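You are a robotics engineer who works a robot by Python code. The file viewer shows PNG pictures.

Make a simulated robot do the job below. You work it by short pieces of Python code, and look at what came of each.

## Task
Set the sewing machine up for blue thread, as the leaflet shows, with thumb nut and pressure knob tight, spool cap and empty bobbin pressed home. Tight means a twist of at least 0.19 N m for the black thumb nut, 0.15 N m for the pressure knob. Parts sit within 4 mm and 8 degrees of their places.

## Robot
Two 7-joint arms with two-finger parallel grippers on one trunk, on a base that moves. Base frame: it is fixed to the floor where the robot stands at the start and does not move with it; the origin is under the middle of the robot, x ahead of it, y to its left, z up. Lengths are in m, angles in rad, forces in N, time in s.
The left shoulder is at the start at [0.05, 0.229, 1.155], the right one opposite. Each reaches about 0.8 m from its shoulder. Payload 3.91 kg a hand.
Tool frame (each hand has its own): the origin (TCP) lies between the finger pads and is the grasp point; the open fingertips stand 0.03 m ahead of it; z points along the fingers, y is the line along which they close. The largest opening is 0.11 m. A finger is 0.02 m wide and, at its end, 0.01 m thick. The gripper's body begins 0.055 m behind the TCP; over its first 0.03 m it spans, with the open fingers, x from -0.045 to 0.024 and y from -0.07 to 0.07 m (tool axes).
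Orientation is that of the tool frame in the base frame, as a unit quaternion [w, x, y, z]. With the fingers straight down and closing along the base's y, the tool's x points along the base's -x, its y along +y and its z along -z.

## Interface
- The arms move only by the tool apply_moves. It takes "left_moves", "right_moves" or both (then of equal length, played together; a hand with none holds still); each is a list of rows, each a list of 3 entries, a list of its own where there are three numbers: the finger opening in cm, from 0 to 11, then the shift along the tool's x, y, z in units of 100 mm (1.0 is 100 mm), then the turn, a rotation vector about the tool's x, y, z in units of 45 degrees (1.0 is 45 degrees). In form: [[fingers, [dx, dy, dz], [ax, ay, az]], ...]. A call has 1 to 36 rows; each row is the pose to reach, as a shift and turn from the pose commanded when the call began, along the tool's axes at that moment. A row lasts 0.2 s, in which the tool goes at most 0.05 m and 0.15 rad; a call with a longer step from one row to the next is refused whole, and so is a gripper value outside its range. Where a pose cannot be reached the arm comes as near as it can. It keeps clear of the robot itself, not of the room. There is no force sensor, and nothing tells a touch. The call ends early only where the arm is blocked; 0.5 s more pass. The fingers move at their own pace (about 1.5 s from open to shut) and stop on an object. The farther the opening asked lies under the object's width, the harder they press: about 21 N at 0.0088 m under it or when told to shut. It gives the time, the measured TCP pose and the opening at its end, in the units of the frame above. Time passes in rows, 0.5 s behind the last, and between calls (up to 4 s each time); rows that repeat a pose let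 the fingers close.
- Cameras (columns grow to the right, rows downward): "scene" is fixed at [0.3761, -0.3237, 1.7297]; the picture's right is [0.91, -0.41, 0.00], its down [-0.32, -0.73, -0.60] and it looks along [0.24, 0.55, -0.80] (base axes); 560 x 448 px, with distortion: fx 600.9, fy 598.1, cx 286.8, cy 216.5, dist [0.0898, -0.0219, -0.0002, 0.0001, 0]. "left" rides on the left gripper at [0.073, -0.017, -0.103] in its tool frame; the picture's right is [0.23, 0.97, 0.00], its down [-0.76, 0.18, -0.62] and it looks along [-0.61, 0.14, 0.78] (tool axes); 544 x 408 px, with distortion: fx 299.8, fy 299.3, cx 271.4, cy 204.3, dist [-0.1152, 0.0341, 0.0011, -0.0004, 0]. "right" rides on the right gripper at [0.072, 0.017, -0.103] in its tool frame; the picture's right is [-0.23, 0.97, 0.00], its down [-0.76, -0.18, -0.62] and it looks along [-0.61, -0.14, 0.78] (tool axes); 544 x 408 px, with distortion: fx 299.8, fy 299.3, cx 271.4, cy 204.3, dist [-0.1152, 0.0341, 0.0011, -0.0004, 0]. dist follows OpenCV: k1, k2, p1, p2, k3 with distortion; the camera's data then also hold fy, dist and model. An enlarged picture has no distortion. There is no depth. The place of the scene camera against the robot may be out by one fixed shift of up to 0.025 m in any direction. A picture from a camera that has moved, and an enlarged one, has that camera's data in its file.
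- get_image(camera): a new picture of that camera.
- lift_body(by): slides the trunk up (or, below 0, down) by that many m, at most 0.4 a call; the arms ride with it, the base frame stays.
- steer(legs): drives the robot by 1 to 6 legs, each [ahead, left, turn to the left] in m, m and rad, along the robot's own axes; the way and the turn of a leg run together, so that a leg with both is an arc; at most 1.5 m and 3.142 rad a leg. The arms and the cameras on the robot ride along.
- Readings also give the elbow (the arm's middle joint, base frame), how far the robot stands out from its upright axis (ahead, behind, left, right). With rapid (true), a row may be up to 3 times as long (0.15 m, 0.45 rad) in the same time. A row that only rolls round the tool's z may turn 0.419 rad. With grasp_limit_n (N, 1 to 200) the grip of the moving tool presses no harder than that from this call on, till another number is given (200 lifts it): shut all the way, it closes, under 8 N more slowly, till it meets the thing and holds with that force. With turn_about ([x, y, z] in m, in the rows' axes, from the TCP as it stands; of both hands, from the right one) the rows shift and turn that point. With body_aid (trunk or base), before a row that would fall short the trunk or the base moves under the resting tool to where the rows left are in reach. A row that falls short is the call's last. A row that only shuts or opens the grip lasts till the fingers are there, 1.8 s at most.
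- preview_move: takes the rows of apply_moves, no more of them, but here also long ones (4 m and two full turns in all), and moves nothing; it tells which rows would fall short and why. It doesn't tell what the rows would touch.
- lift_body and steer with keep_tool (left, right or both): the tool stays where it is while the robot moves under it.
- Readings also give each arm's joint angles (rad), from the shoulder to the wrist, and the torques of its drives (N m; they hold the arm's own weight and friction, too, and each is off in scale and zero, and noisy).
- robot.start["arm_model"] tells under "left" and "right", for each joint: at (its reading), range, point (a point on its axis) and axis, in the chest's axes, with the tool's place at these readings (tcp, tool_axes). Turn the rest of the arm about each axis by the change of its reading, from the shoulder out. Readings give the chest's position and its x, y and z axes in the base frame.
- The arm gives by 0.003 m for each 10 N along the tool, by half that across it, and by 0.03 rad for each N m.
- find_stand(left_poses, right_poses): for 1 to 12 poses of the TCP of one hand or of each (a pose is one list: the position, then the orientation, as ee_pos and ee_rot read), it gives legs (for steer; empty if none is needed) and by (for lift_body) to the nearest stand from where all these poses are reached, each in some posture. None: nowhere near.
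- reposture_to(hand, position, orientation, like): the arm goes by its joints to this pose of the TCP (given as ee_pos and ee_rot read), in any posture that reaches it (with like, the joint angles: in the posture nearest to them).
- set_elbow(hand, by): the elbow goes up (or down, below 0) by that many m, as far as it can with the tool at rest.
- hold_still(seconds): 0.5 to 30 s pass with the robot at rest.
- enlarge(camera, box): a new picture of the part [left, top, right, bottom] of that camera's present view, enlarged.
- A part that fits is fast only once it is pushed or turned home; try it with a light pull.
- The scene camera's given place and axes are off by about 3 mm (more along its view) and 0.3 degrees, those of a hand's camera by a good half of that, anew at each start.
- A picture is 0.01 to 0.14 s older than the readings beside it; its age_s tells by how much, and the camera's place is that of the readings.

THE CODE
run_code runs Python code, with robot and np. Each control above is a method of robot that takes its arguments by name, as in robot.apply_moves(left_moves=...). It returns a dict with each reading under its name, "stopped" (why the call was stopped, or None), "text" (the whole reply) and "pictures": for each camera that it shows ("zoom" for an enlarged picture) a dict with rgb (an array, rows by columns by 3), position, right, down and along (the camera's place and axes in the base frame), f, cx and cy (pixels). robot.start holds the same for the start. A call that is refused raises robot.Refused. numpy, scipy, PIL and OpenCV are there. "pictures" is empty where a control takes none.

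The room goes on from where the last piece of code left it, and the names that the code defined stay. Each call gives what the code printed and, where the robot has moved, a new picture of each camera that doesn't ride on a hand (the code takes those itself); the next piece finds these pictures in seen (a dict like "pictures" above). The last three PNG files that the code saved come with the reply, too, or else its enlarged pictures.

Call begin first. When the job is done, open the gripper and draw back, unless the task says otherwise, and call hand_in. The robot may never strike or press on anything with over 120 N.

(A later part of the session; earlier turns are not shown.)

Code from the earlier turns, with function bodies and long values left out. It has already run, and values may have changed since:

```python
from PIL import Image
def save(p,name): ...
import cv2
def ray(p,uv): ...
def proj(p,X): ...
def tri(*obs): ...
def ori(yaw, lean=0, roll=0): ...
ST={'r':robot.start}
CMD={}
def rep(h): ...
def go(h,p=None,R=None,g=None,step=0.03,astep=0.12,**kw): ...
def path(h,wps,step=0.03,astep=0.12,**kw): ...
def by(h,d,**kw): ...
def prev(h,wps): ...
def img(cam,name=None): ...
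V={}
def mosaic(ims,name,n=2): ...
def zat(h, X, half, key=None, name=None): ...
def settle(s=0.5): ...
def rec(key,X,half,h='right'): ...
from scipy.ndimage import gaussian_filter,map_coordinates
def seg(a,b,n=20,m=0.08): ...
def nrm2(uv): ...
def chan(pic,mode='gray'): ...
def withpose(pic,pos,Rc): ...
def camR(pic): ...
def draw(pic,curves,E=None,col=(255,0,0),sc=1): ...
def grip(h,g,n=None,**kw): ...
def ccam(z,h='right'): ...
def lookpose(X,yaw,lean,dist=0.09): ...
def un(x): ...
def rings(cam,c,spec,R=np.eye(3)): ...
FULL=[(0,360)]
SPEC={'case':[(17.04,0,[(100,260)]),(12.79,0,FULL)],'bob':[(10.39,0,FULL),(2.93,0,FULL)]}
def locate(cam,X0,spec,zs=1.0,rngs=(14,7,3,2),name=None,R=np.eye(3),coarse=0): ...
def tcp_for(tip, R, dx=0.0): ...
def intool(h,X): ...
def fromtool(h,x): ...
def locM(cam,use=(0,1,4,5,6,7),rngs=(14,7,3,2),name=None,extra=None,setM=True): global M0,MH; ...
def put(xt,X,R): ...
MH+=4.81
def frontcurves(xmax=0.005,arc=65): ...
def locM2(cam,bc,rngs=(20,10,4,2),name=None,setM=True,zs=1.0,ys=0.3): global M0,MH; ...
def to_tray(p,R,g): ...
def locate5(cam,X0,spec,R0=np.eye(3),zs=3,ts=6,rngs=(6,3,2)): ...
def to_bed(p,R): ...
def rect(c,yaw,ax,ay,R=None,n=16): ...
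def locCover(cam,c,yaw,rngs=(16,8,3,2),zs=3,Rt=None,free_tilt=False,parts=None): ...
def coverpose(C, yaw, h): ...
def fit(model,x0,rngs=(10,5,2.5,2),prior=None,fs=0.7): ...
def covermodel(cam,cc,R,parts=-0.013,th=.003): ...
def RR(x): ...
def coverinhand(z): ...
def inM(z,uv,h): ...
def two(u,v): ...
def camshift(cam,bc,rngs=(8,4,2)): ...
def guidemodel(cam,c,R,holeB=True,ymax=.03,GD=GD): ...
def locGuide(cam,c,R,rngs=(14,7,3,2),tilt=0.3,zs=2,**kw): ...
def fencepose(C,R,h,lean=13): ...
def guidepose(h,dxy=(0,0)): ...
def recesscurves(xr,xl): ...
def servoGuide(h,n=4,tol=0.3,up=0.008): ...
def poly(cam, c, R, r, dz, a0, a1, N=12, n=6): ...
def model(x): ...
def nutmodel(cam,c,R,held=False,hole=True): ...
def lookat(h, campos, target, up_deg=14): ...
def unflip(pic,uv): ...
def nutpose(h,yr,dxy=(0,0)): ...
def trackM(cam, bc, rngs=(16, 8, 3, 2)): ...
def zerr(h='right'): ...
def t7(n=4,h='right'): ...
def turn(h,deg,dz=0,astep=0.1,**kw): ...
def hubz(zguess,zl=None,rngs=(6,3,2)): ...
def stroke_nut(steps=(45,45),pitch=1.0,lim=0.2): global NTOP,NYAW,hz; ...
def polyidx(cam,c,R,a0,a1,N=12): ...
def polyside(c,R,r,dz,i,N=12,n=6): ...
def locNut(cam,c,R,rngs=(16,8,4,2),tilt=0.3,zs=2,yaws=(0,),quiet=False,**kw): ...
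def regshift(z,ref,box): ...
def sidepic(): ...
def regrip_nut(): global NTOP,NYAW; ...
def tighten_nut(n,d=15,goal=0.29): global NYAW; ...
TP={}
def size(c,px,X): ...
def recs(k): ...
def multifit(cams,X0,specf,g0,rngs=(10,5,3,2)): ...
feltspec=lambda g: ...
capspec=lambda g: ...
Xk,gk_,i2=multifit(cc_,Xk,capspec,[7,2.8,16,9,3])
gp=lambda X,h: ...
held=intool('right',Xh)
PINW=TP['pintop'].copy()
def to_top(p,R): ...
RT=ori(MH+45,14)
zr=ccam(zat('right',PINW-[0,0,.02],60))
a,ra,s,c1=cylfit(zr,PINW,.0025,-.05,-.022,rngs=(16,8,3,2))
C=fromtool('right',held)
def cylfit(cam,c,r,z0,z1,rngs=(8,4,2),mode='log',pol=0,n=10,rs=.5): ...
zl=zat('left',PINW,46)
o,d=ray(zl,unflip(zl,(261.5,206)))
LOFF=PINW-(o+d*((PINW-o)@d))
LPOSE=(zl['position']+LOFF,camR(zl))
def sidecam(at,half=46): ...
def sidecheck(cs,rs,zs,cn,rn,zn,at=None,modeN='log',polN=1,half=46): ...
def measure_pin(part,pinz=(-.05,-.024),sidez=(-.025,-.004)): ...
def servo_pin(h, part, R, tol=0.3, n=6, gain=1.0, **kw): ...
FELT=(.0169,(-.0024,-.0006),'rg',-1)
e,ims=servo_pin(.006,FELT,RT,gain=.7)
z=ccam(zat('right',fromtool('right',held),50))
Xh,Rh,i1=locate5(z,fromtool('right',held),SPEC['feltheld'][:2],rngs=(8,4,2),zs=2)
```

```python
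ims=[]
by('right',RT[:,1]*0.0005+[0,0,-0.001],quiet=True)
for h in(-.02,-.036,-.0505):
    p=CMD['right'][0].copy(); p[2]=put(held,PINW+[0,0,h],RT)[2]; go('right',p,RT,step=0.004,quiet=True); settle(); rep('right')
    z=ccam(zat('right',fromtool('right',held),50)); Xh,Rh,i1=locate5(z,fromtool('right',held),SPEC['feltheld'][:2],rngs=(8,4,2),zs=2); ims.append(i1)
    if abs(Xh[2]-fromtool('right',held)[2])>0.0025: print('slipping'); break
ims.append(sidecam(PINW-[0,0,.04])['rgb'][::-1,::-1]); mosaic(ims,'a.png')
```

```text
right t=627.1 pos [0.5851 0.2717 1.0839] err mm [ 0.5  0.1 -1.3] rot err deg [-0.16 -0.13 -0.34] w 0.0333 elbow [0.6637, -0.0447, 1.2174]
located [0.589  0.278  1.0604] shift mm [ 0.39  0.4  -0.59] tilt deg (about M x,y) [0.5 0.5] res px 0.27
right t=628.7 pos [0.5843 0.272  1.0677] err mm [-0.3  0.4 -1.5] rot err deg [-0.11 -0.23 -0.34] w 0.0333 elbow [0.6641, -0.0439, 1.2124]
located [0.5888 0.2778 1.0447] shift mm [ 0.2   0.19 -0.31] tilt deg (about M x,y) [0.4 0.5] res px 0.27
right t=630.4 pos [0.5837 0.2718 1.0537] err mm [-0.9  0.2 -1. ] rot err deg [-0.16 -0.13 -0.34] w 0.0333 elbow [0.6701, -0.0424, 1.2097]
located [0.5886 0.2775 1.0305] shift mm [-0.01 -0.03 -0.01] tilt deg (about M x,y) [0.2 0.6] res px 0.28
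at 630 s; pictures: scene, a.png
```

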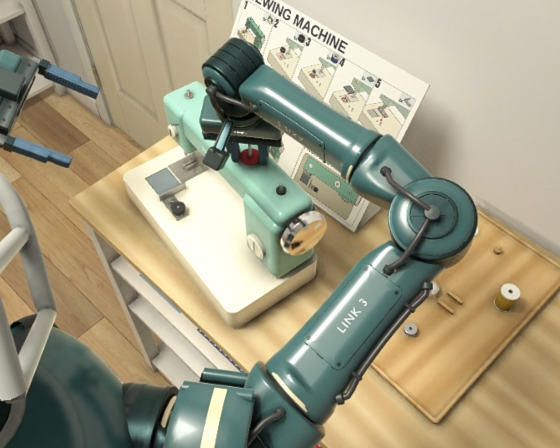

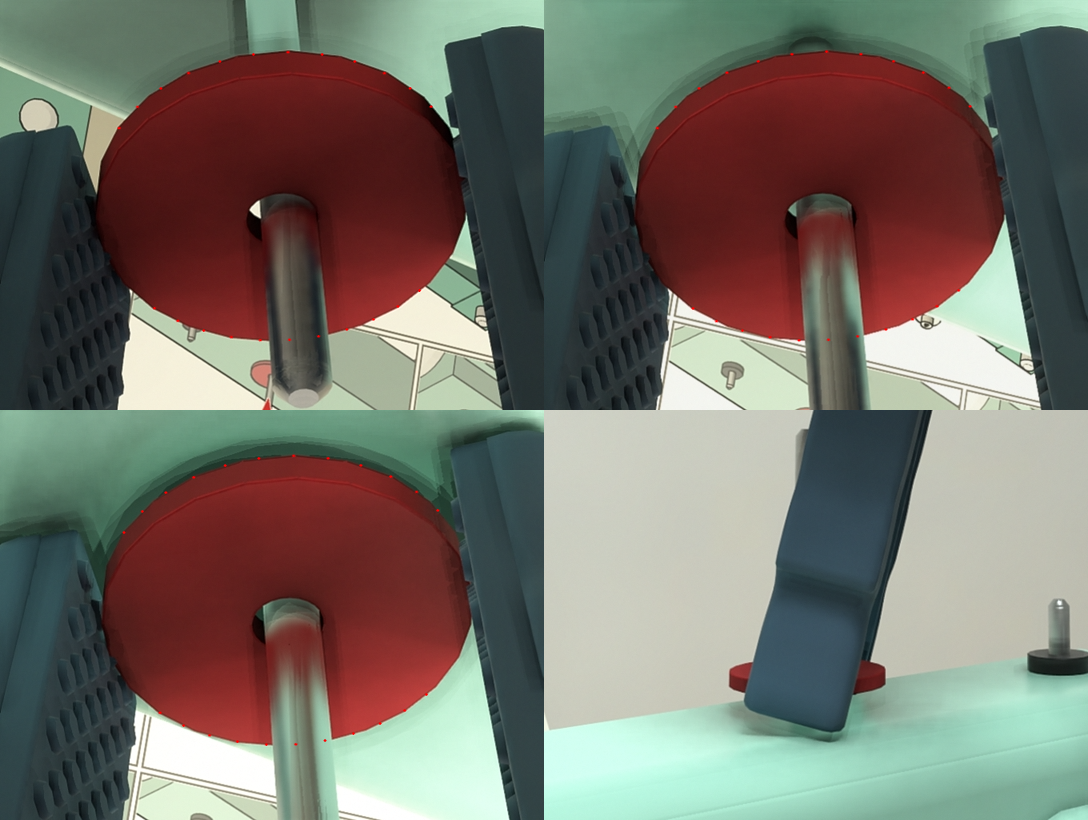

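```python
print(grip('right',4.2)); settle()
by('right',[0,0,0.085],step=0.012); settle()
i0=sidecam(PINW-[0,0,.04])['rgb'][::-1,::-1]; z=ccam(zat('right',PINW-[0,0,.05],60)); Xh,Rh,i1=locate5(z,PINW-[0,0,.0567],[(16.9,0,[(95,150),(210,265)],'rg'),(16.9,-3.03,[(-70,70)],'rg')],rngs=(12,6,3,2),zs=2)
def from_top(p,R,g):
    p0,R0=CMD['right']
    wps=[([p0[0],p0[1],max(p0[2],1.15)],R0),([0.60,0.17,1.17],ori(45,14),g),([0.68,0.07,1.15],ori(30,14)),([min(p[0],.80),min(p[1],0.06),1.02],R),(p,R)]
    prev('right',wps); path('right',wps,step=0.025,quiet=True); settle(); rep('right')
Xs=np.array([0.845,0.115,0.845])
p,R=lookpose(Xs,20,5,0.075); from_top(p,R,7); rec('sp1',Xs-[0,0,.015],60)
p,R=lookpose(Xs,20,32,0.07); go('right',p,R,step=0.015); settle(); rec('sp2',Xs-[0,0,.015],60)
mosaic([i0,i1,V['sp1'],V['sp2']],'a.png')
```

```text
0.0419
right t=633.6 pos [0.5842 0.2712 1.1384] err mm [-0.4 -0.4 -1.3] rot err deg [-0.25 -0.06  0.03] w 0.0419 elbow [0.6509, -0.04, 1.2396]
located [0.5884 0.2781 1.0239] shift mm [ 0.8   0.41 -0.43] tilt deg (about M x,y) [-0.5  0.1] res px 0.21
every row is in reach
right t=640.0 pos [0.8246 0.107  0.9185] err mm [-3.  -1.7 -0.2] rot err deg [-0.18 -0.04  0.16] w 0.0698 elbow [0.7059, -0.1756, 1.1242]
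right t=641.3 pos [0.7985 0.0987 0.8985] err mm [-2.1 -0.1  0.5] rot err deg [-0.19 -0.2  -0.42] w 0.0698 elbow [0.6971, -0.2311, 1.1009]
at 642 s; pictures: scene, a.png
```

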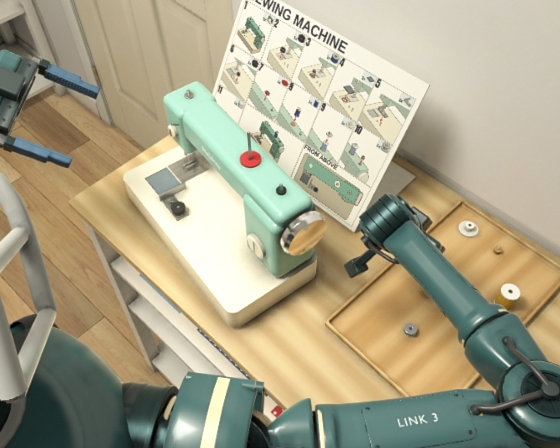

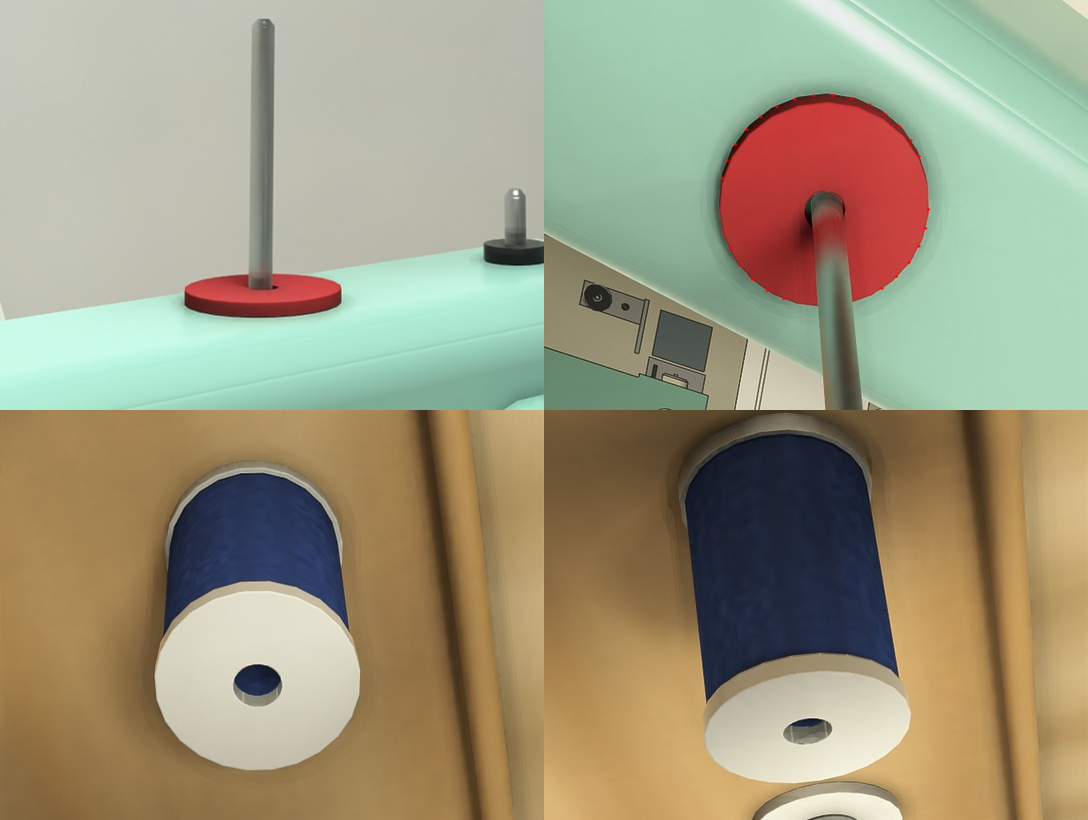

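```python
sc_=[ccam(V[k]) for k in('sp1','sp2')]
Xs,e=tri(*zip(sc_,[(257.5,275),(263.5,321)])); print(Xs,e*1000,size(sc_[0],204,Xs),size(sc_[0],49,Xs))
spoolspec=lambda g:[(g[0],0,FULL),(g[1],0,FULL),(g[2],-g[3],[(-60,60)])]
Xs,gs,ims=multifit(sc_,Xs,spoolspec,[14.5,3.5,13.5,38],rngs=(14,7,3,2))
Rg=ori(20,14)
gp=lambda X,h:tcp_for(X+[0,0,h],Rg,0.0)
go('right',gp(Xs,.012),Rg,g=4.2,step=0.01); settle()
SPEC['spool']=[(gs[0],0,FULL),(gs[1],0,FULL)]
z=ccam(zat('right',Xs,50)); Xs,i0=locate(z,Xs,SPEC['spool'],rngs=(24,12,5,2))
mosaic(ims+[i0,img('right')],'a.png')
```

```text
[0.8449 0.1107 0.8489] [0.2173 0.2173] 29.42065299219817 7.066725473616227
[0.845  0.1106 0.8487] [14.8   3.5  14.03 40.55] [ 0.   0.1 -0.  -0.  -0.4  0. ] res 0.22
right t=642.9 pos [0.8377 0.1068 0.8896] err mm [-0.5 -1.3 -0.2] rot err deg [ 0.07  0.25 -0.15] w 0.0422 elbow [0.7073, -0.1947, 1.1151]
located [0.8434 0.1113 0.8488] shift mm [-1.57  0.71  0.11] res px 0.25
at 643 s; pictures: scene, a.png
```

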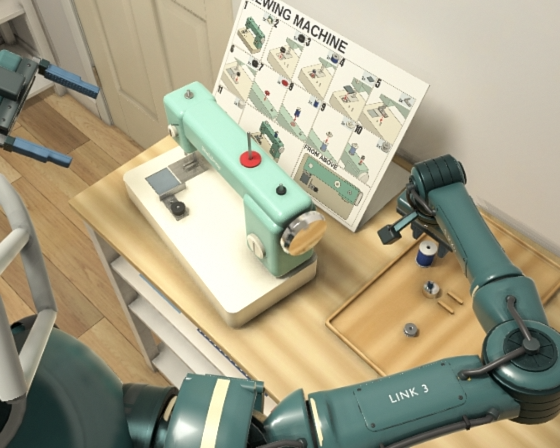

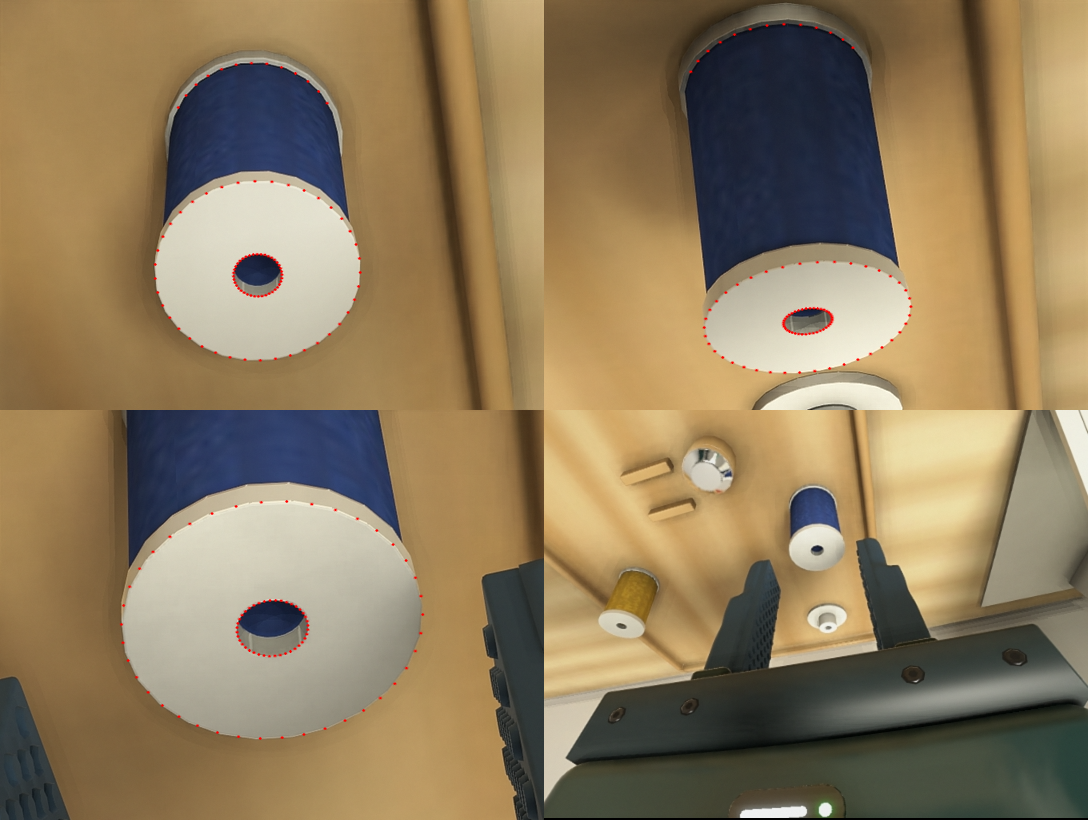

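```python
go('right',tcp_for(Xs+[0,0,-.02],Rg,0.0025),Rg,step=0.006); settle()
z=ccam(zat('right',Xs,55)); Xs2,i0=locate(z,Xs,SPEC['spool'],rngs=(20,10,4,2)); e=intool('right',Xs2); print(e*1000)
by('right',Rg[:,1]*e[1],quiet=True)
print(grip('right',0)); settle()
by('right',[0,0,0.03],step=0.006); settle()
SPEC['spoolheld']=[(14.8,0,[(-55,55),(130,230)]),(3.5,0,FULL),(14.03,-40.55,[(-60,60)])]
z=ccam(zat('right',Xs2+[0,0,.015],75)); Xh,Rh,i1=locate5(z,Xs2+[0,0,.03],SPEC['spoolheld'],rngs=(14,7,4,2),zs=2)
heldtop=intool('right',Xh); heldR=CMD['right'][1].T@Rh; held=intool('right',Xh-Rh[:,2]*0.0433); print(heldtop*1000,held*1000)
mosaic([i0,i1],'a.png')
```

```text
right t=644.8 pos [0.8383 0.1077 0.8591] err mm [-0.6 -1.9  0.5] rot err deg [ 0.09  0.14 -0.15] w 0.0422 elbow [0.7093, -0.1879, 1.109]
located [0.8433 0.1114 0.8485] shift mm [-0.16  0.09 -0.35] res px 0.50
[-2.1336  0.14   10.9056]
0.0291
right t=648.2 pos [0.8395 0.1077 0.8878] err mm [ 0.6 -2.1 -0.8] rot err deg [ 0.22  0.05 -0.14] w 0.0291 elbow [0.7061, -0.1928, 1.1122]
located [0.8437 0.1116 0.878 ] shift mm [ 0.46  0.19 -0.52] tilt deg (about M x,y) [-0.3  0.2] res px 0.23
[-2.4911  0.0207 11.5356] [ 8.1204 -0.1702 53.5147]
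at 649 s; pictures: scene, a.png
```

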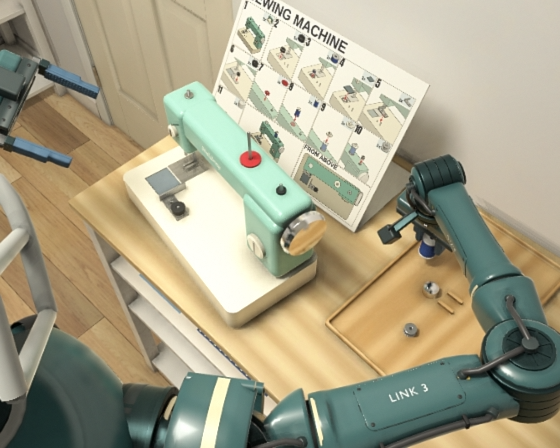

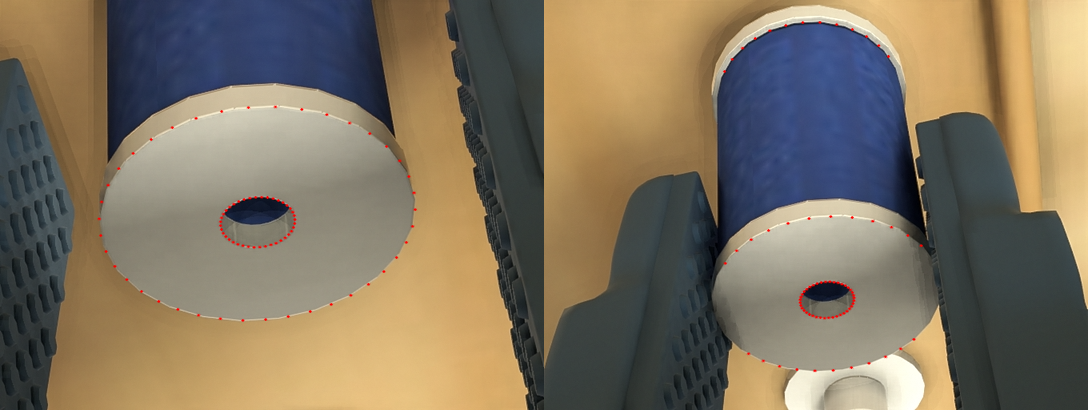

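```python
to_top(put(held,PINW+[0,0,.010],RT),RT)
SPOOL=(.014,(.005,.015),'log',1)
e,ims=servo_pin(.003,SPOOL,RT,gain=.7,pinz=(-.05,-.028)); mosaic(ims,'a.png')
```

```text
every row is in reach
right t=656.4 pos [0.5846 0.2739 1.1435] err mm [-0.2  0.5 -1.4] rot err deg [-0.01 -0.17 -0.33] w 0.0291 elbow [0.6491, -0.0354, 1.2444]
   right: pin r 3.07 offset 1.32
   side: fixed r 2.52 (shift -0.04), part r 14.11, part offset 0.70
offset from pin [-0.76  1.14]
   right: pin r 3.06 offset 0.14
   side: fixed r 2.52 (shift -0.05), part r 14.11, part offset -0.14
offset from pin [-0.23 -0.05]
at 658 s; pictures: scene, a.png
```

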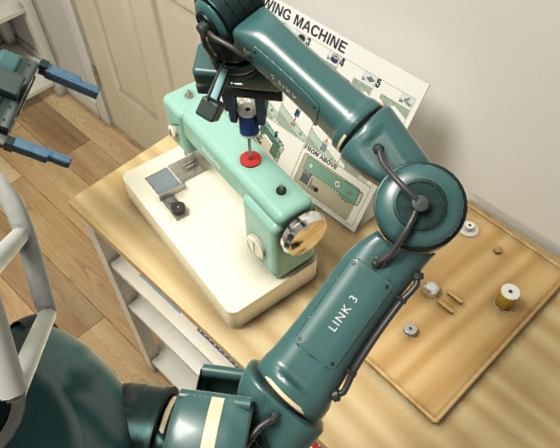

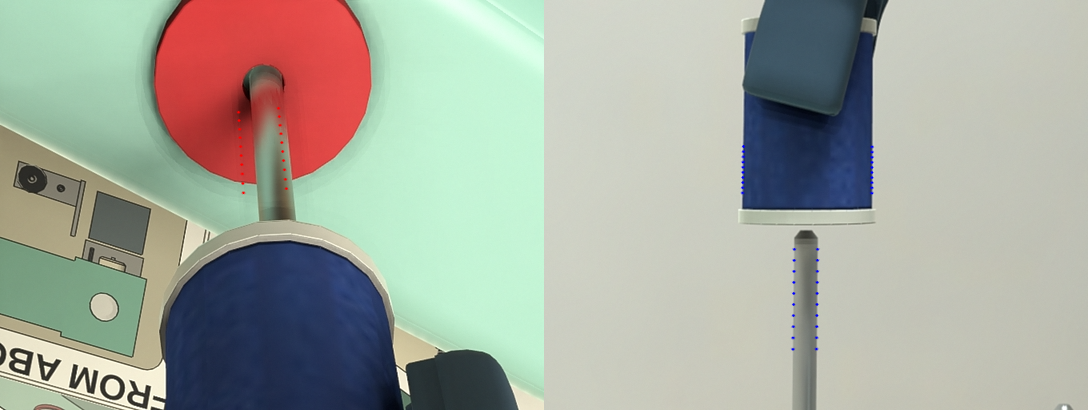

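```python
e,ims=servo_pin(.003,SPOOL,RT,gain=.7,pinz=(-.027,-.0195)); mosaic(ims,'a.png')
```

```text
right: pin r 2.53 offset -1.29
   side: fixed r 2.52 (shift -0.05), part r 14.11, part offset -0.14
offset from pin [ 1.11 -0.69]
   right: pin r 2.53 offset -0.24
   side: fixed r 2.52 (shift -0.03), part r 14.11, part offset -0.17
offset from pin [ 0.11 -0.24]
at 659 s; pictures: scene, a.png
```

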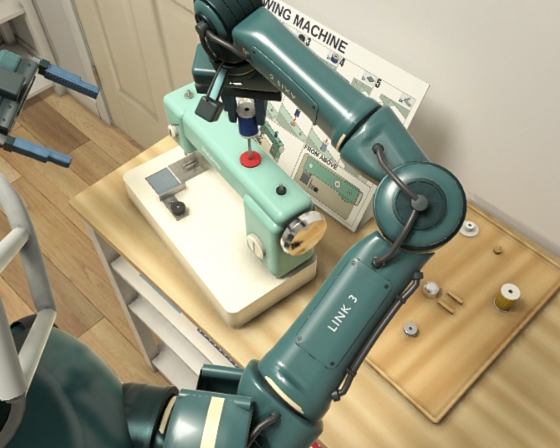

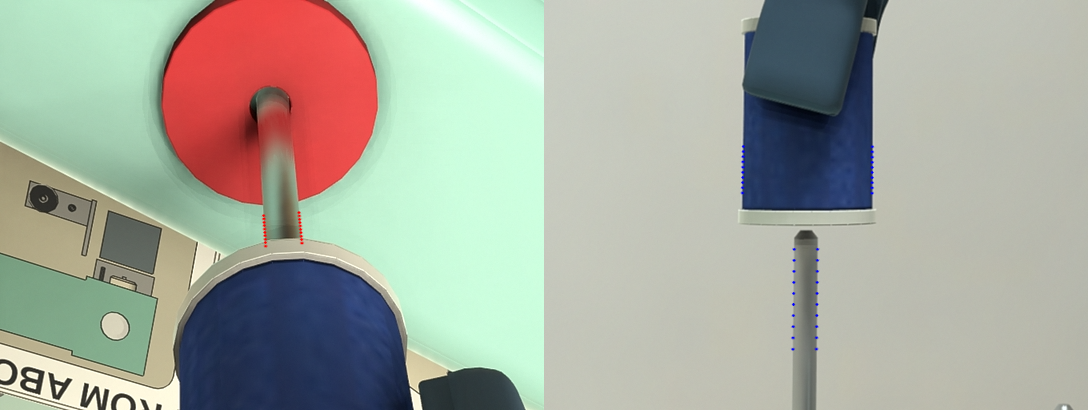

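```python
ims=[]
for h in(-.007,-.025,-.042,-.0538):
    p=CMD['right'][0].copy(); p[2]=put(held,PINW+[0,0,h],RT)[2]; go('right',p,RT,step=0.003,quiet=True); settle(); rep('right')
    C=fromtool('right',heldtop); z=ccam(zat('right',C-[0,0,.012],75)); Xh,Rh,i1=locate5(z,C,[SPEC['spoolheld'][0],SPEC['spoolheld'][2]],rngs=(8,4,2),zs=2)
    if np.linalg.norm(Xh-C)>0.0025 or zerr()[2]>1.5: print('slipping'); break
mosaic([i1,sidecam(PINW-[0,0,.03])['rgb'][::-1,::-1]],'a.png')
```

```text
right t=660.4 pos [0.5851 0.2735 1.1273] err mm [ 0.6  0.5 -0.6] rot err deg [-0.1  -0.21 -0.5 ] w 0.0291 elbow [0.6521, -0.0397, 1.2355]
located [0.5871 0.2774 1.1173] shift mm [-0.07 -0.01  0.  ] tilt deg (about M x,y) [-0.3 -0.2] res px 0.25
right t=662.4 pos [0.5846 0.2722 1.1095] err mm [ 0.1 -0.8 -0.4] rot err deg [-0.1  -0.21 -0.5 ] w 0.0291 elbow [0.6574, -0.0406, 1.2277]
located [0.5872 0.2774 1.0993] shift mm [-0.04 -0.02 -0.01] tilt deg (about M x,y) [-0.3 -0.2] res px 0.24
right t=664.4 pos [0.5837 0.2722 1.0924] err mm [-0.8 -0.8 -0.5] rot err deg [-0.01 -0.17 -0.33] w 0.0291 elbow [0.6612, -0.0429, 1.2257]
located [0.5872 0.2774 1.0823] shift mm [-0.02 -0.01 -0.01] tilt deg (about M x,y) [-0.3 -0.1] res px 0.25
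right t=666.1 pos [0.5842 0.2739 1.0797] err mm [-0.3  0.9 -1.4] rot err deg [-0.01 -0.17 -0.33] w 0.0291 elbow [0.6639, -0.0442, 1.2185]
located [0.5872 0.2774 1.0705] shift mm [-0.05  0.    0.02] tilt deg (about M x,y) [-0.4 -0.1] res px 0.24
at 666 s; pictures: scene, a.png
```

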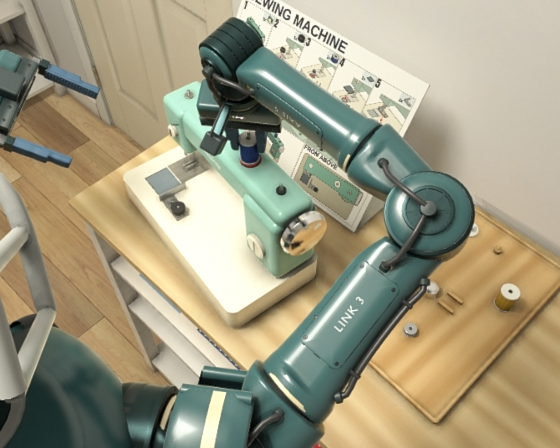

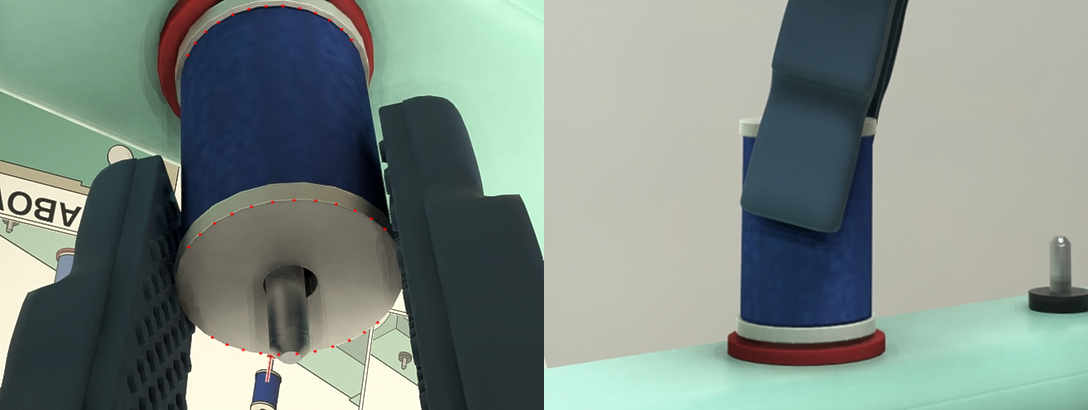

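```python
by('right',[0,0,-0.0007],quiet=True); print(grip('right',3.9)); settle()
by('right',[0,0,0.06],step=0.01); settle()
zl=sidecam(PINW-[0,0,.03]); SIDE_SPOOL=zl
Rg=ori(20,12); gp=lambda X,h:tcp_for(X+[0,0,h],Rg,0.0)
from_top(gp(Xk,.035),Rg,2.8); go('right',gp(Xk,.015),Rg,step=0.008); settle()
SPEC['cap']=[(7.92,0,[(100,260)]),(3.04,0,FULL),(17.9,-10.95,[(-125,125)]),(7.92,-10.95,[(-60,60)])]
z=ccam(zat('right',Xk-[0,0,.005],50)); Xk,i0=locate(z,Xk,SPEC['cap'],rngs=(24,12,5,2))
mosaic([zl['rgb'][::-1,::-1],i0],'a.png')
```

```text
0.0389
right t=669.3 pos [0.5847 0.2732 1.1398] err mm [ 0.2  0.2 -0.6] rot err deg [-0.01 -0.17 -0.33] w 0.0389 elbow [0.6506, -0.0405, 1.2419]
every row is in reach
right t=676.5 pos [0.9511 0.1342 0.883 ] err mm [ 1.  -1.  -1.4] rot err deg [-0.11 -0.02 -0.22] w 0.028 elbow [0.7135, -0.0947, 1.1067]
right t=677.5 pos [0.9498 0.1343 0.8634] err mm [-0.3 -0.9 -1. ] rot err deg [-0.11 -0.02 -0.22] w 0.028 elbow [0.7078, -0.0929, 1.0983]
located [0.9571 0.1372 0.8183] shift mm [ 1.09 -0.16 -1.78] res px 0.21
at 678 s; pictures: scene, a.png
```

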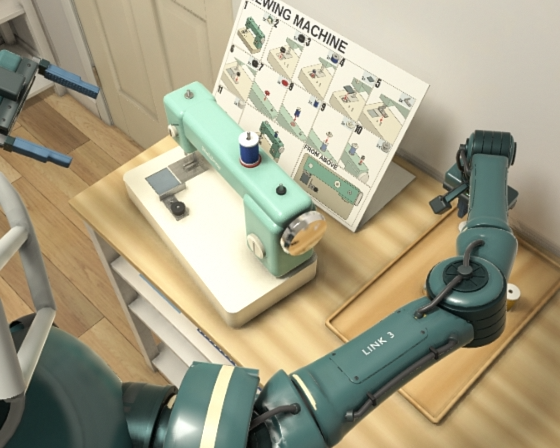

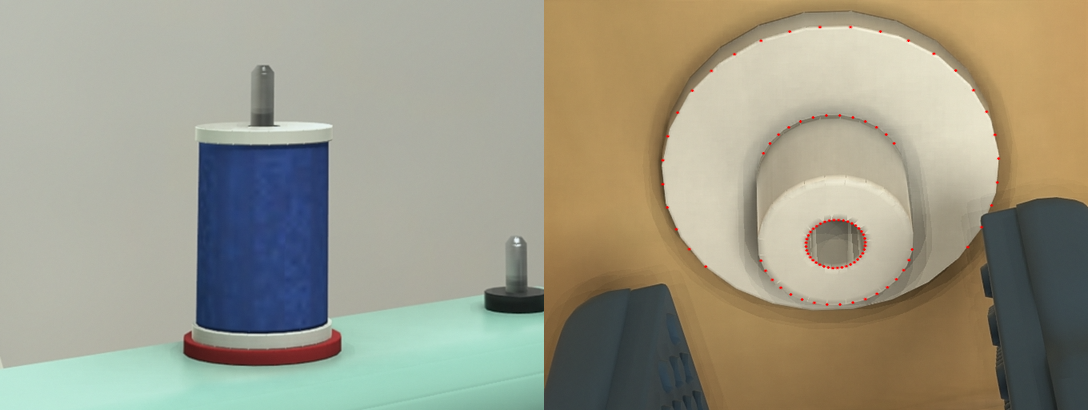

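```python
go('right',tcp_for(Xk+[0,0,-.007],Rg,0.002),Rg,step=0.005); settle()
SPEC['capheld']=[(7.92,0,[(130,230)]),(3.04,0,FULL),(17.9,-10.95,[(-45,45)]),(7.92,-10.95,[(-50,50)])]
z=ccam(zat('right',Xk-[0,0,.005],50)); Xk2,i0=locate(z,Xk,SPEC['capheld'],rngs=(16,8,4,2)); e=intool('right',Xk2); print(e*1000)
by('right',Rg[:,1]*e[1],quiet=True)
print(grip('right',0)); settle()
by('right',[0,0,0.03],step=0.006); settle()
z=ccam(zat('right',Xk2+[0,0,.025],50)); Xh,Rh,i1=locate5(z,Xk2+[0,0,.03],SPEC['capheld'],rngs=(14,7,4,2),zs=2)
heldtop=intool('right',Xh); heldR=CMD['right'][1].T@Rh; held=intool('right',Xh-Rh[:,2]*0.014); print(heldtop*1000,held*1000)
mosaic([i0,i1],'a.png')
```

```text
right t=679.2 pos [0.9535 0.134  0.8418] err mm [ 0.5 -1.7  0.7] rot err deg [-0.11 -0.02 -0.22] w 0.028 elbow [0.7085, -0.0865, 1.0916]
located [0.9562 0.1381 0.8183] shift mm [-0.87  0.93 -0.01] res px 0.22
[ 1.0358  1.175  23.0543]
0.015
right t=682.9 pos [0.9523 0.1357 0.8728] err mm [-0.3 -1.1  1.7] rot err deg [-0.11 -0.02 -0.22] w 0.015 elbow [0.7079, -0.0911, 1.101]
located [0.9561 0.138  0.8484] shift mm [-0.07 -0.09  0.08] tilt deg (about M x,y) [ 0.5 -0.2] res px 0.20
[ 1.1145 -0.0648 22.9594] [ 3.964   0.0578 36.6658]
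at 683 s; pictures: scene, a.png
```

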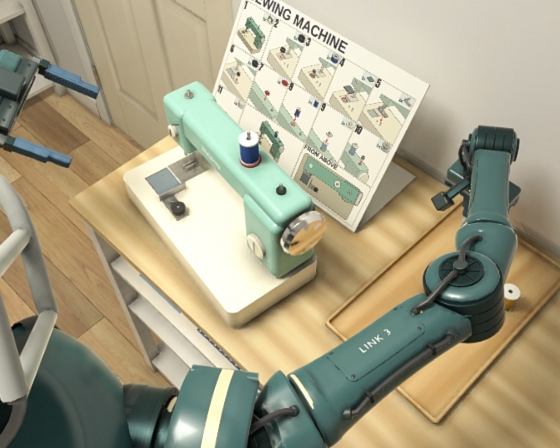

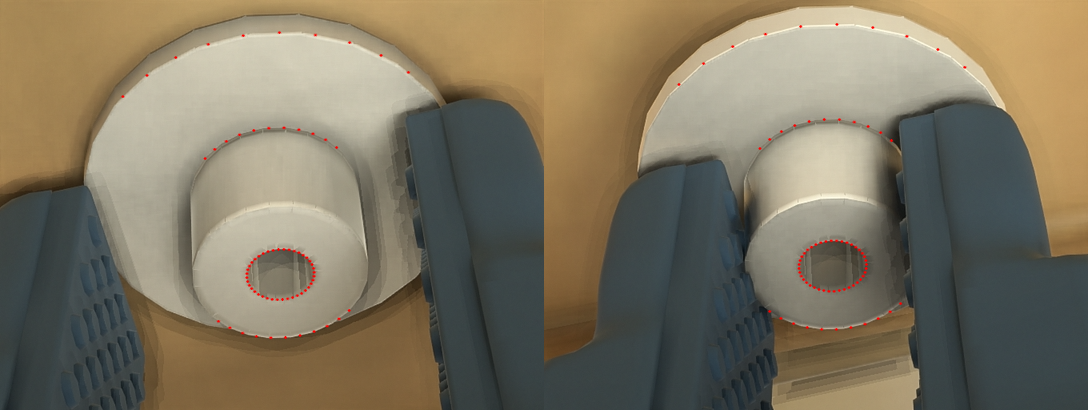

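```python
RT=ori(MH+45,12)
to_top(put(held,PINW+[0,0,.024],RT),RT)
zr=ccam(zat('right',PINW-[0,0,.015],55))
a,ra,sr,c1=cylfit(zr,PINW,.0025,-.011,-.003,rngs=(14,7,3,2),pol=1,rs=.2)
b,rb,_,c2=cylfit(zr,PINW,.014,-.050,-.025,rngs=(14,7,3,2),pol=1,rs=.4); print(a,ra,b,rb)
zl=sidecam(PINW+[0,0,.005])
mosaic([draw(zr,c1+c2),zl['rgb'][::-1,::-1]],'a.png')
```

```text
every row is in reach
right t=692.2 pos [0.5859 0.2744 1.1419] err mm [ 0.2 -0.   0.2] rot err deg [-0.16 -0.02 -0.43] w 0.015 elbow [0.6428, -0.0372, 1.2427]
-0.2346050061251155 3.3289420463637716 1.0986680964845754 14.267780795741674
at 692 s; pictures: scene, a.png
```

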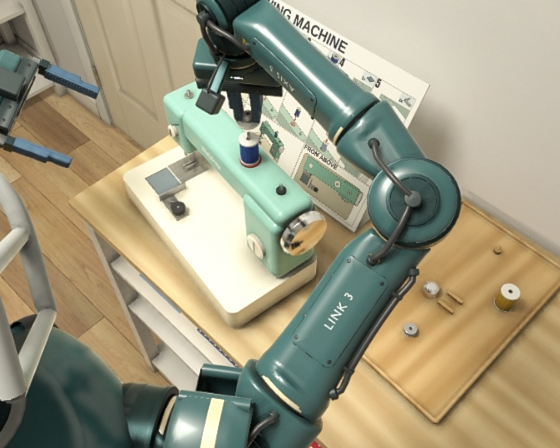

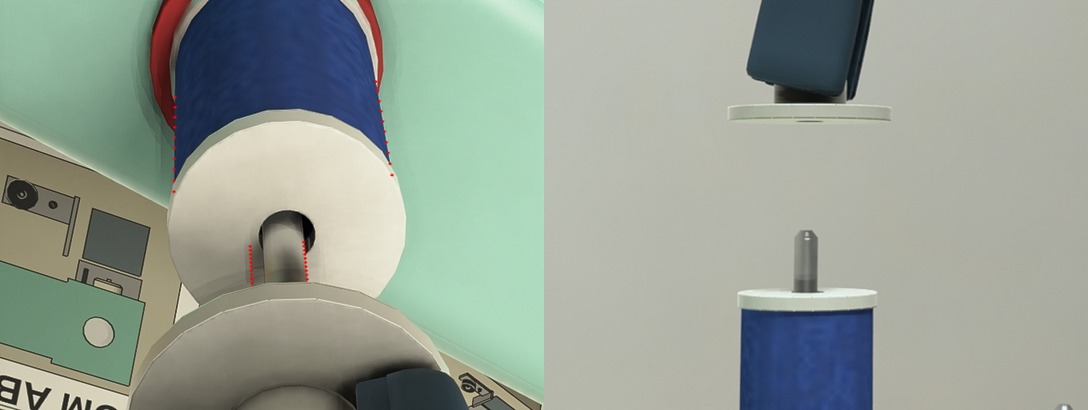

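```python
a,ra,sr,c1=cylfit(zr,PINW+sr*0.0006,.0025,-.011,-.003,rngs=(3,2),pol=1,rs=.2); a+=0.6
b,rb,_,c2=cylfit(zr,PINW,.014,-.040,-.022,rngs=(14,7,3,2),pol=1,rs=.4); print(a,ra,b,rb); dPS=a-b
def measure_pin(part,sidez=(-.011,-.003),**kw):
    C=fromtool('right',held)
    zr=ccam(zat('right',PINW-[0,0,.02],60)); b,rb,sr,c1=cylfit(zr,PINW,.014,-.040,-.022,rngs=(16,8,3,2),pol=1,rs=.4)
    offR=(C-PINW)@sr*1000-(b+dPS); print('   right: spool r %.2f offset %.2f'%(rb,offR))
    offL,sl,i1=sidecheck(PINW,.0025,sidez,C,*part[:2],at=PINW+[0,0,.005],modeN=part[2],polN=part[3])
    e=np.linalg.solve(np.array([sr[:2],sl[:2]]),[offR,offL]); return e,[draw(zr,c1),i1]
CAP=(.0179,(.0004,.0022),'log',0)
p=CMD['right'][0].copy(); p[:2]-=[.0002,.0003]; p[2]=put(held,PINW+[0,0,.008],RT)[2]; go('right',p,RT,step=0.004,quiet=True); settle()
e,ims=servo_pin(.003,CAP,RT,gain=.7,tol=.25); mosaic(ims,'a.png')
```

```text
0.4180582939917888 2.6753511811382458 1.0965363021405836 14.271314513663965
   right: spool r 14.27 offset 0.59
   side: fixed r 2.50 (shift -0.02), part r 17.97, part offset -0.38
offset from pin [-0.82 -0.03]
   right: spool r 14.31 offset -0.52
   side: fixed r 2.50 (shift -0.02), part r 17.66, part offset -0.08
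offset from pin [ 0.43 -0.29]
   right: spool r 14.32 offset -0.53
   side: fixed r 2.50 (shift -0.02), part r 17.64, part offset -0.09
offset from pin [ 0.44 -0.31]
   right: spool r 14.33 offset -0.49
   side: fixed r 2.51 (shift -0.03), part r 17.63, part offset -0.09
offset from pin [ 0.4  -0.29]
   right: spool r 14.28 offset 0.52
   side: fixed r 2.50 (shift -0.03), part r 17.95, part offset 0.15
offset from pin [-0.38  0.35]
   right: spool r 14.28 offset 0.48
   side: fixed r 2.50 (shift -0.02), part r 17.96, part offset 0.16
offset from pin [-0.34  0.34]
at 700 s; pictures: scene, a.png
```

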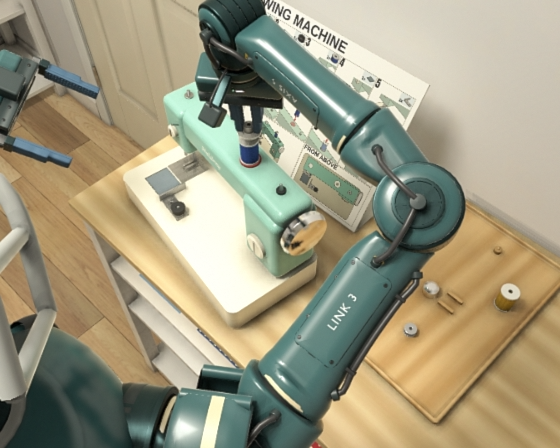

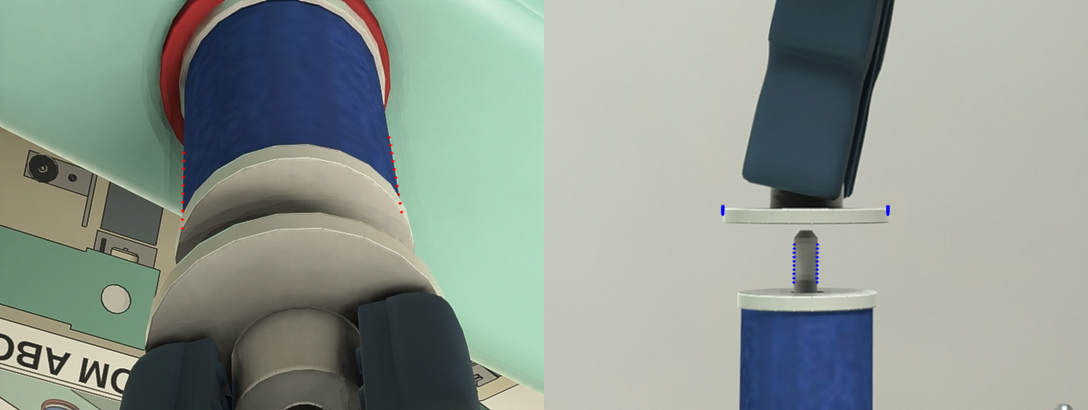

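```python
def col_edges(z,X,dzs=(-.012,.02),mode='gray'):
    s=np.arange(dzs[0],dzs[1],0.0001); uv=proj(z,X+s[:,None]*[0,0,1.]); g=map_coordinates(chan(z,mode),uv.T[::-1],order=1); return s,g
ims=[]
for k in range(8):
    by('right',[0,0,-0.002],step=0.002,quiet=True); settle()
    zl=sidecam(PINW+[0,0,0.0]); hb=(fromtool('right',held)[2]-PINW[2])*1000
    C=fromtool('right',heldtop); z=ccam(zat('right',C-[0,0,.005],50)); print('cmd bottom %.1f'%hb,zerr(),ST['r']['right_joint torques']); Xh,Rh,i1=locate5(z,C,[SPEC['capheld'][i] for i in(0,2,3)],rngs=(8,4,2),zs=2)
    ims.append(zl['rgb'][::-1,::-1][60:330,130:400])
    if zerr()[2]>2.0 or np.linalg.norm(Xh-C)>0.002: break
mosaic(ims,'a.png',4); Image.fromarray(i1).save('b.png')
```

```text
cmd bottom 1.0 [-0.8  0.3 -0.1] [11.45, -1.79, 6.2, -3.21, -0.36, -0.4, 0.01]
located [0.5888 0.2781 1.0942] shift mm [ 0.87  0.72 -1.82] tilt deg (about M x,y) [ 4.9 -1. ] res px 0.48
at 701 s; pictures: scene, a.png, b.png
```

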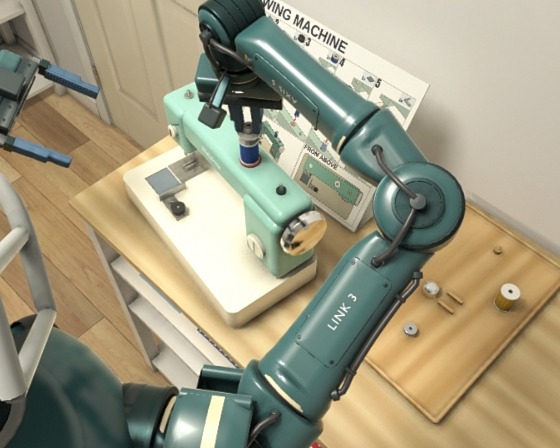

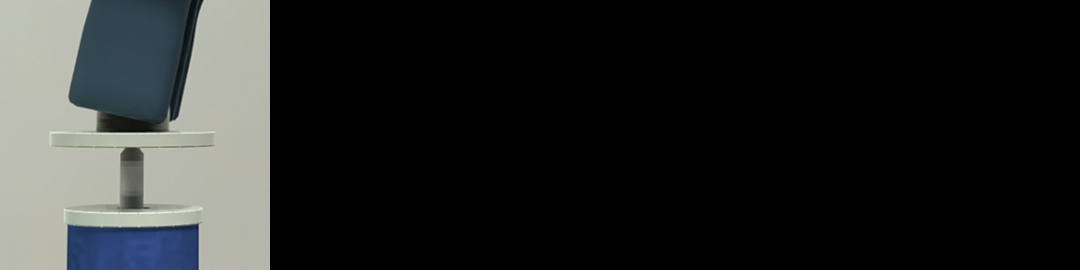

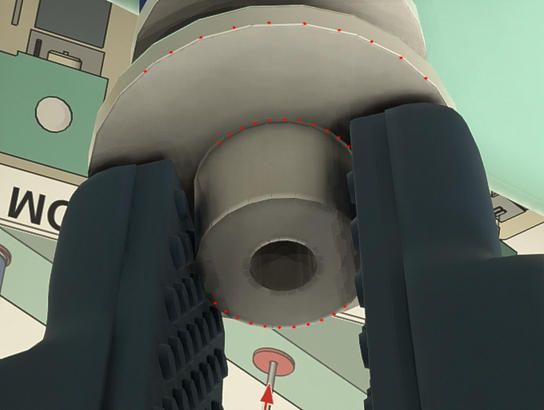

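```python
ims=[]
for k in range(7):
    by('right',[0,0,-0.002],step=0.002,quiet=True); settle()
    zl=sidecam(PINW+[0,0,0.0]); hb=(fromtool('right',held)[2]-PINW[2])*1000
    print('cmd bottom %.1f'%hb,zerr(),ST['r']['right_joint torques'])
    ims.append(zl['rgb'][::-1,::-1][60:330,130:400])
    if zerr()[2]>1.6: break
mosaic(ims,'a.png',4); save(zat('right',fromtool('right',heldtop)-[0,0,.005],50),'b.png')
```

```text
cmd bottom -1.0 [ 1.  -0.1 -1.4] [10.94, -2.1, 6.62, -3.05, -0.3, -0.34, 0.04]
cmd bottom -3.0 [ 0.6 -0.4 -0.6] [11.43, -2.19, 6.05, -3.68, -0.28, -0.43, 0.0]
cmd bottom -5.0 [ 0.6  0.2 -0.8] [10.42, -1.19, 5.7, -3.65, -0.63, -0.22, 0.01]
cmd bottom -7.0 [1.1 0.8 0.2] [11.05, -2.11, 5.93, -3.28, -0.37, -0.37, -0.01]
cmd bottom -9.0 [ 0.7  0.5 -0.7] [10.89, -1.37, 5.99, -3.49, -0.37, -0.38, 0.03]
cmd bottom -11.0 [ 1.4 -0.  -1.1] [10.89, -1.8, 6.03, -3.36, -0.36, -0.36, 0.01]
cmd bottom -13.0 [0.5 0.1 1. ] [10.0, -1.98, 5.18, -2.97, -0.16, -0.4, 0.03]
at 708 s; pictures: scene, a.png, b.png
```

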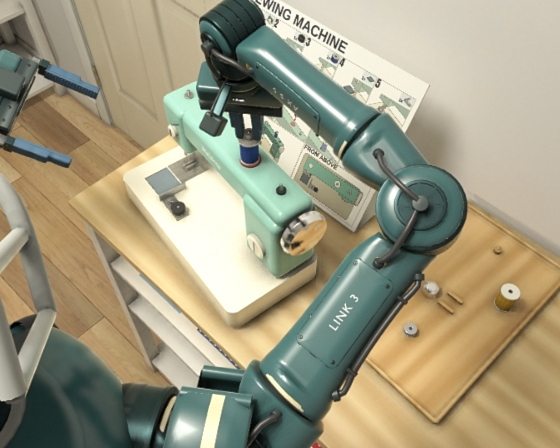

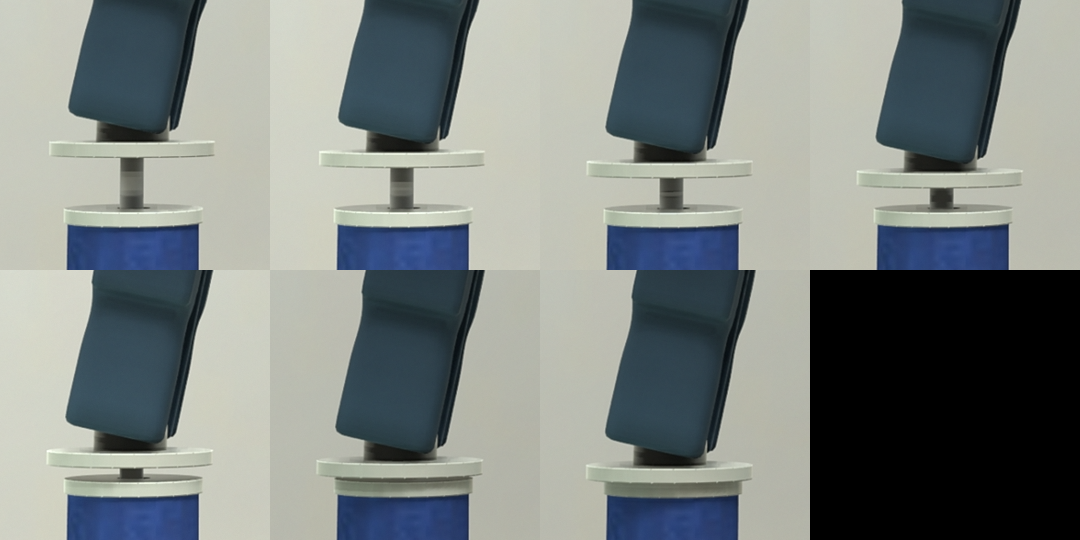

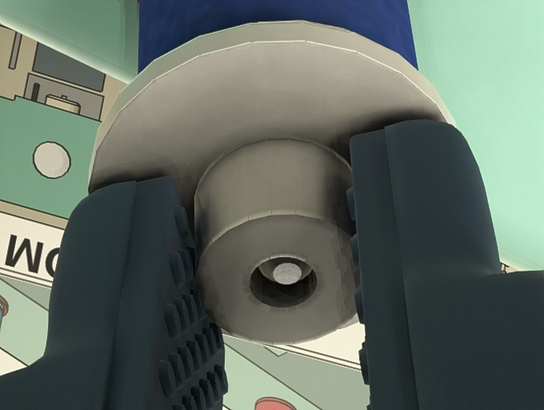

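```python
CAPTOP=fromtool('right',heldtop)+[0,0,.0012]
by('right',[0,0,0.001],quiet=True); print(grip('right',2.4)); settle()
by('right',[0,0,0.025],step=0.008,quiet=True); settle()
zb=sidecam(PINW+[0,0,-.008],46); CAP0=zb
Rv=ori(MH+45,0); go('right',tcp_for(CAPTOP+[0,0,.015],Rv),Rv,g=0.3,step=0.008,quiet=True); grip('right',0.3)
go('right',tcp_for(CAPTOP+[0,0,.005],Rv),Rv,step=0.004); settle()
z1=sidecam(PINW+[0,0,-.008],46)
def crop(z,k=3): return cv2.resize(np.ascontiguousarray(z['rgb'][::-1,::-1][110:290,170:360]),None,fx=k,fy=k,interpolation=cv2.INTER_CUBIC)
mosaic([crop(zb),crop(z1),zat('right',CAPTOP,55)],'a.png')
```

```text
0.0237
right t=713.1 pos [0.589  0.2772 1.1173] err mm [ 1.  -0.2 -0.9] rot err deg [-0.1  -0.06  0.11] w 0.0039 elbow [0.6392, -0.0083, 1.2333]
at 714 s; pictures: scene, a.png
```

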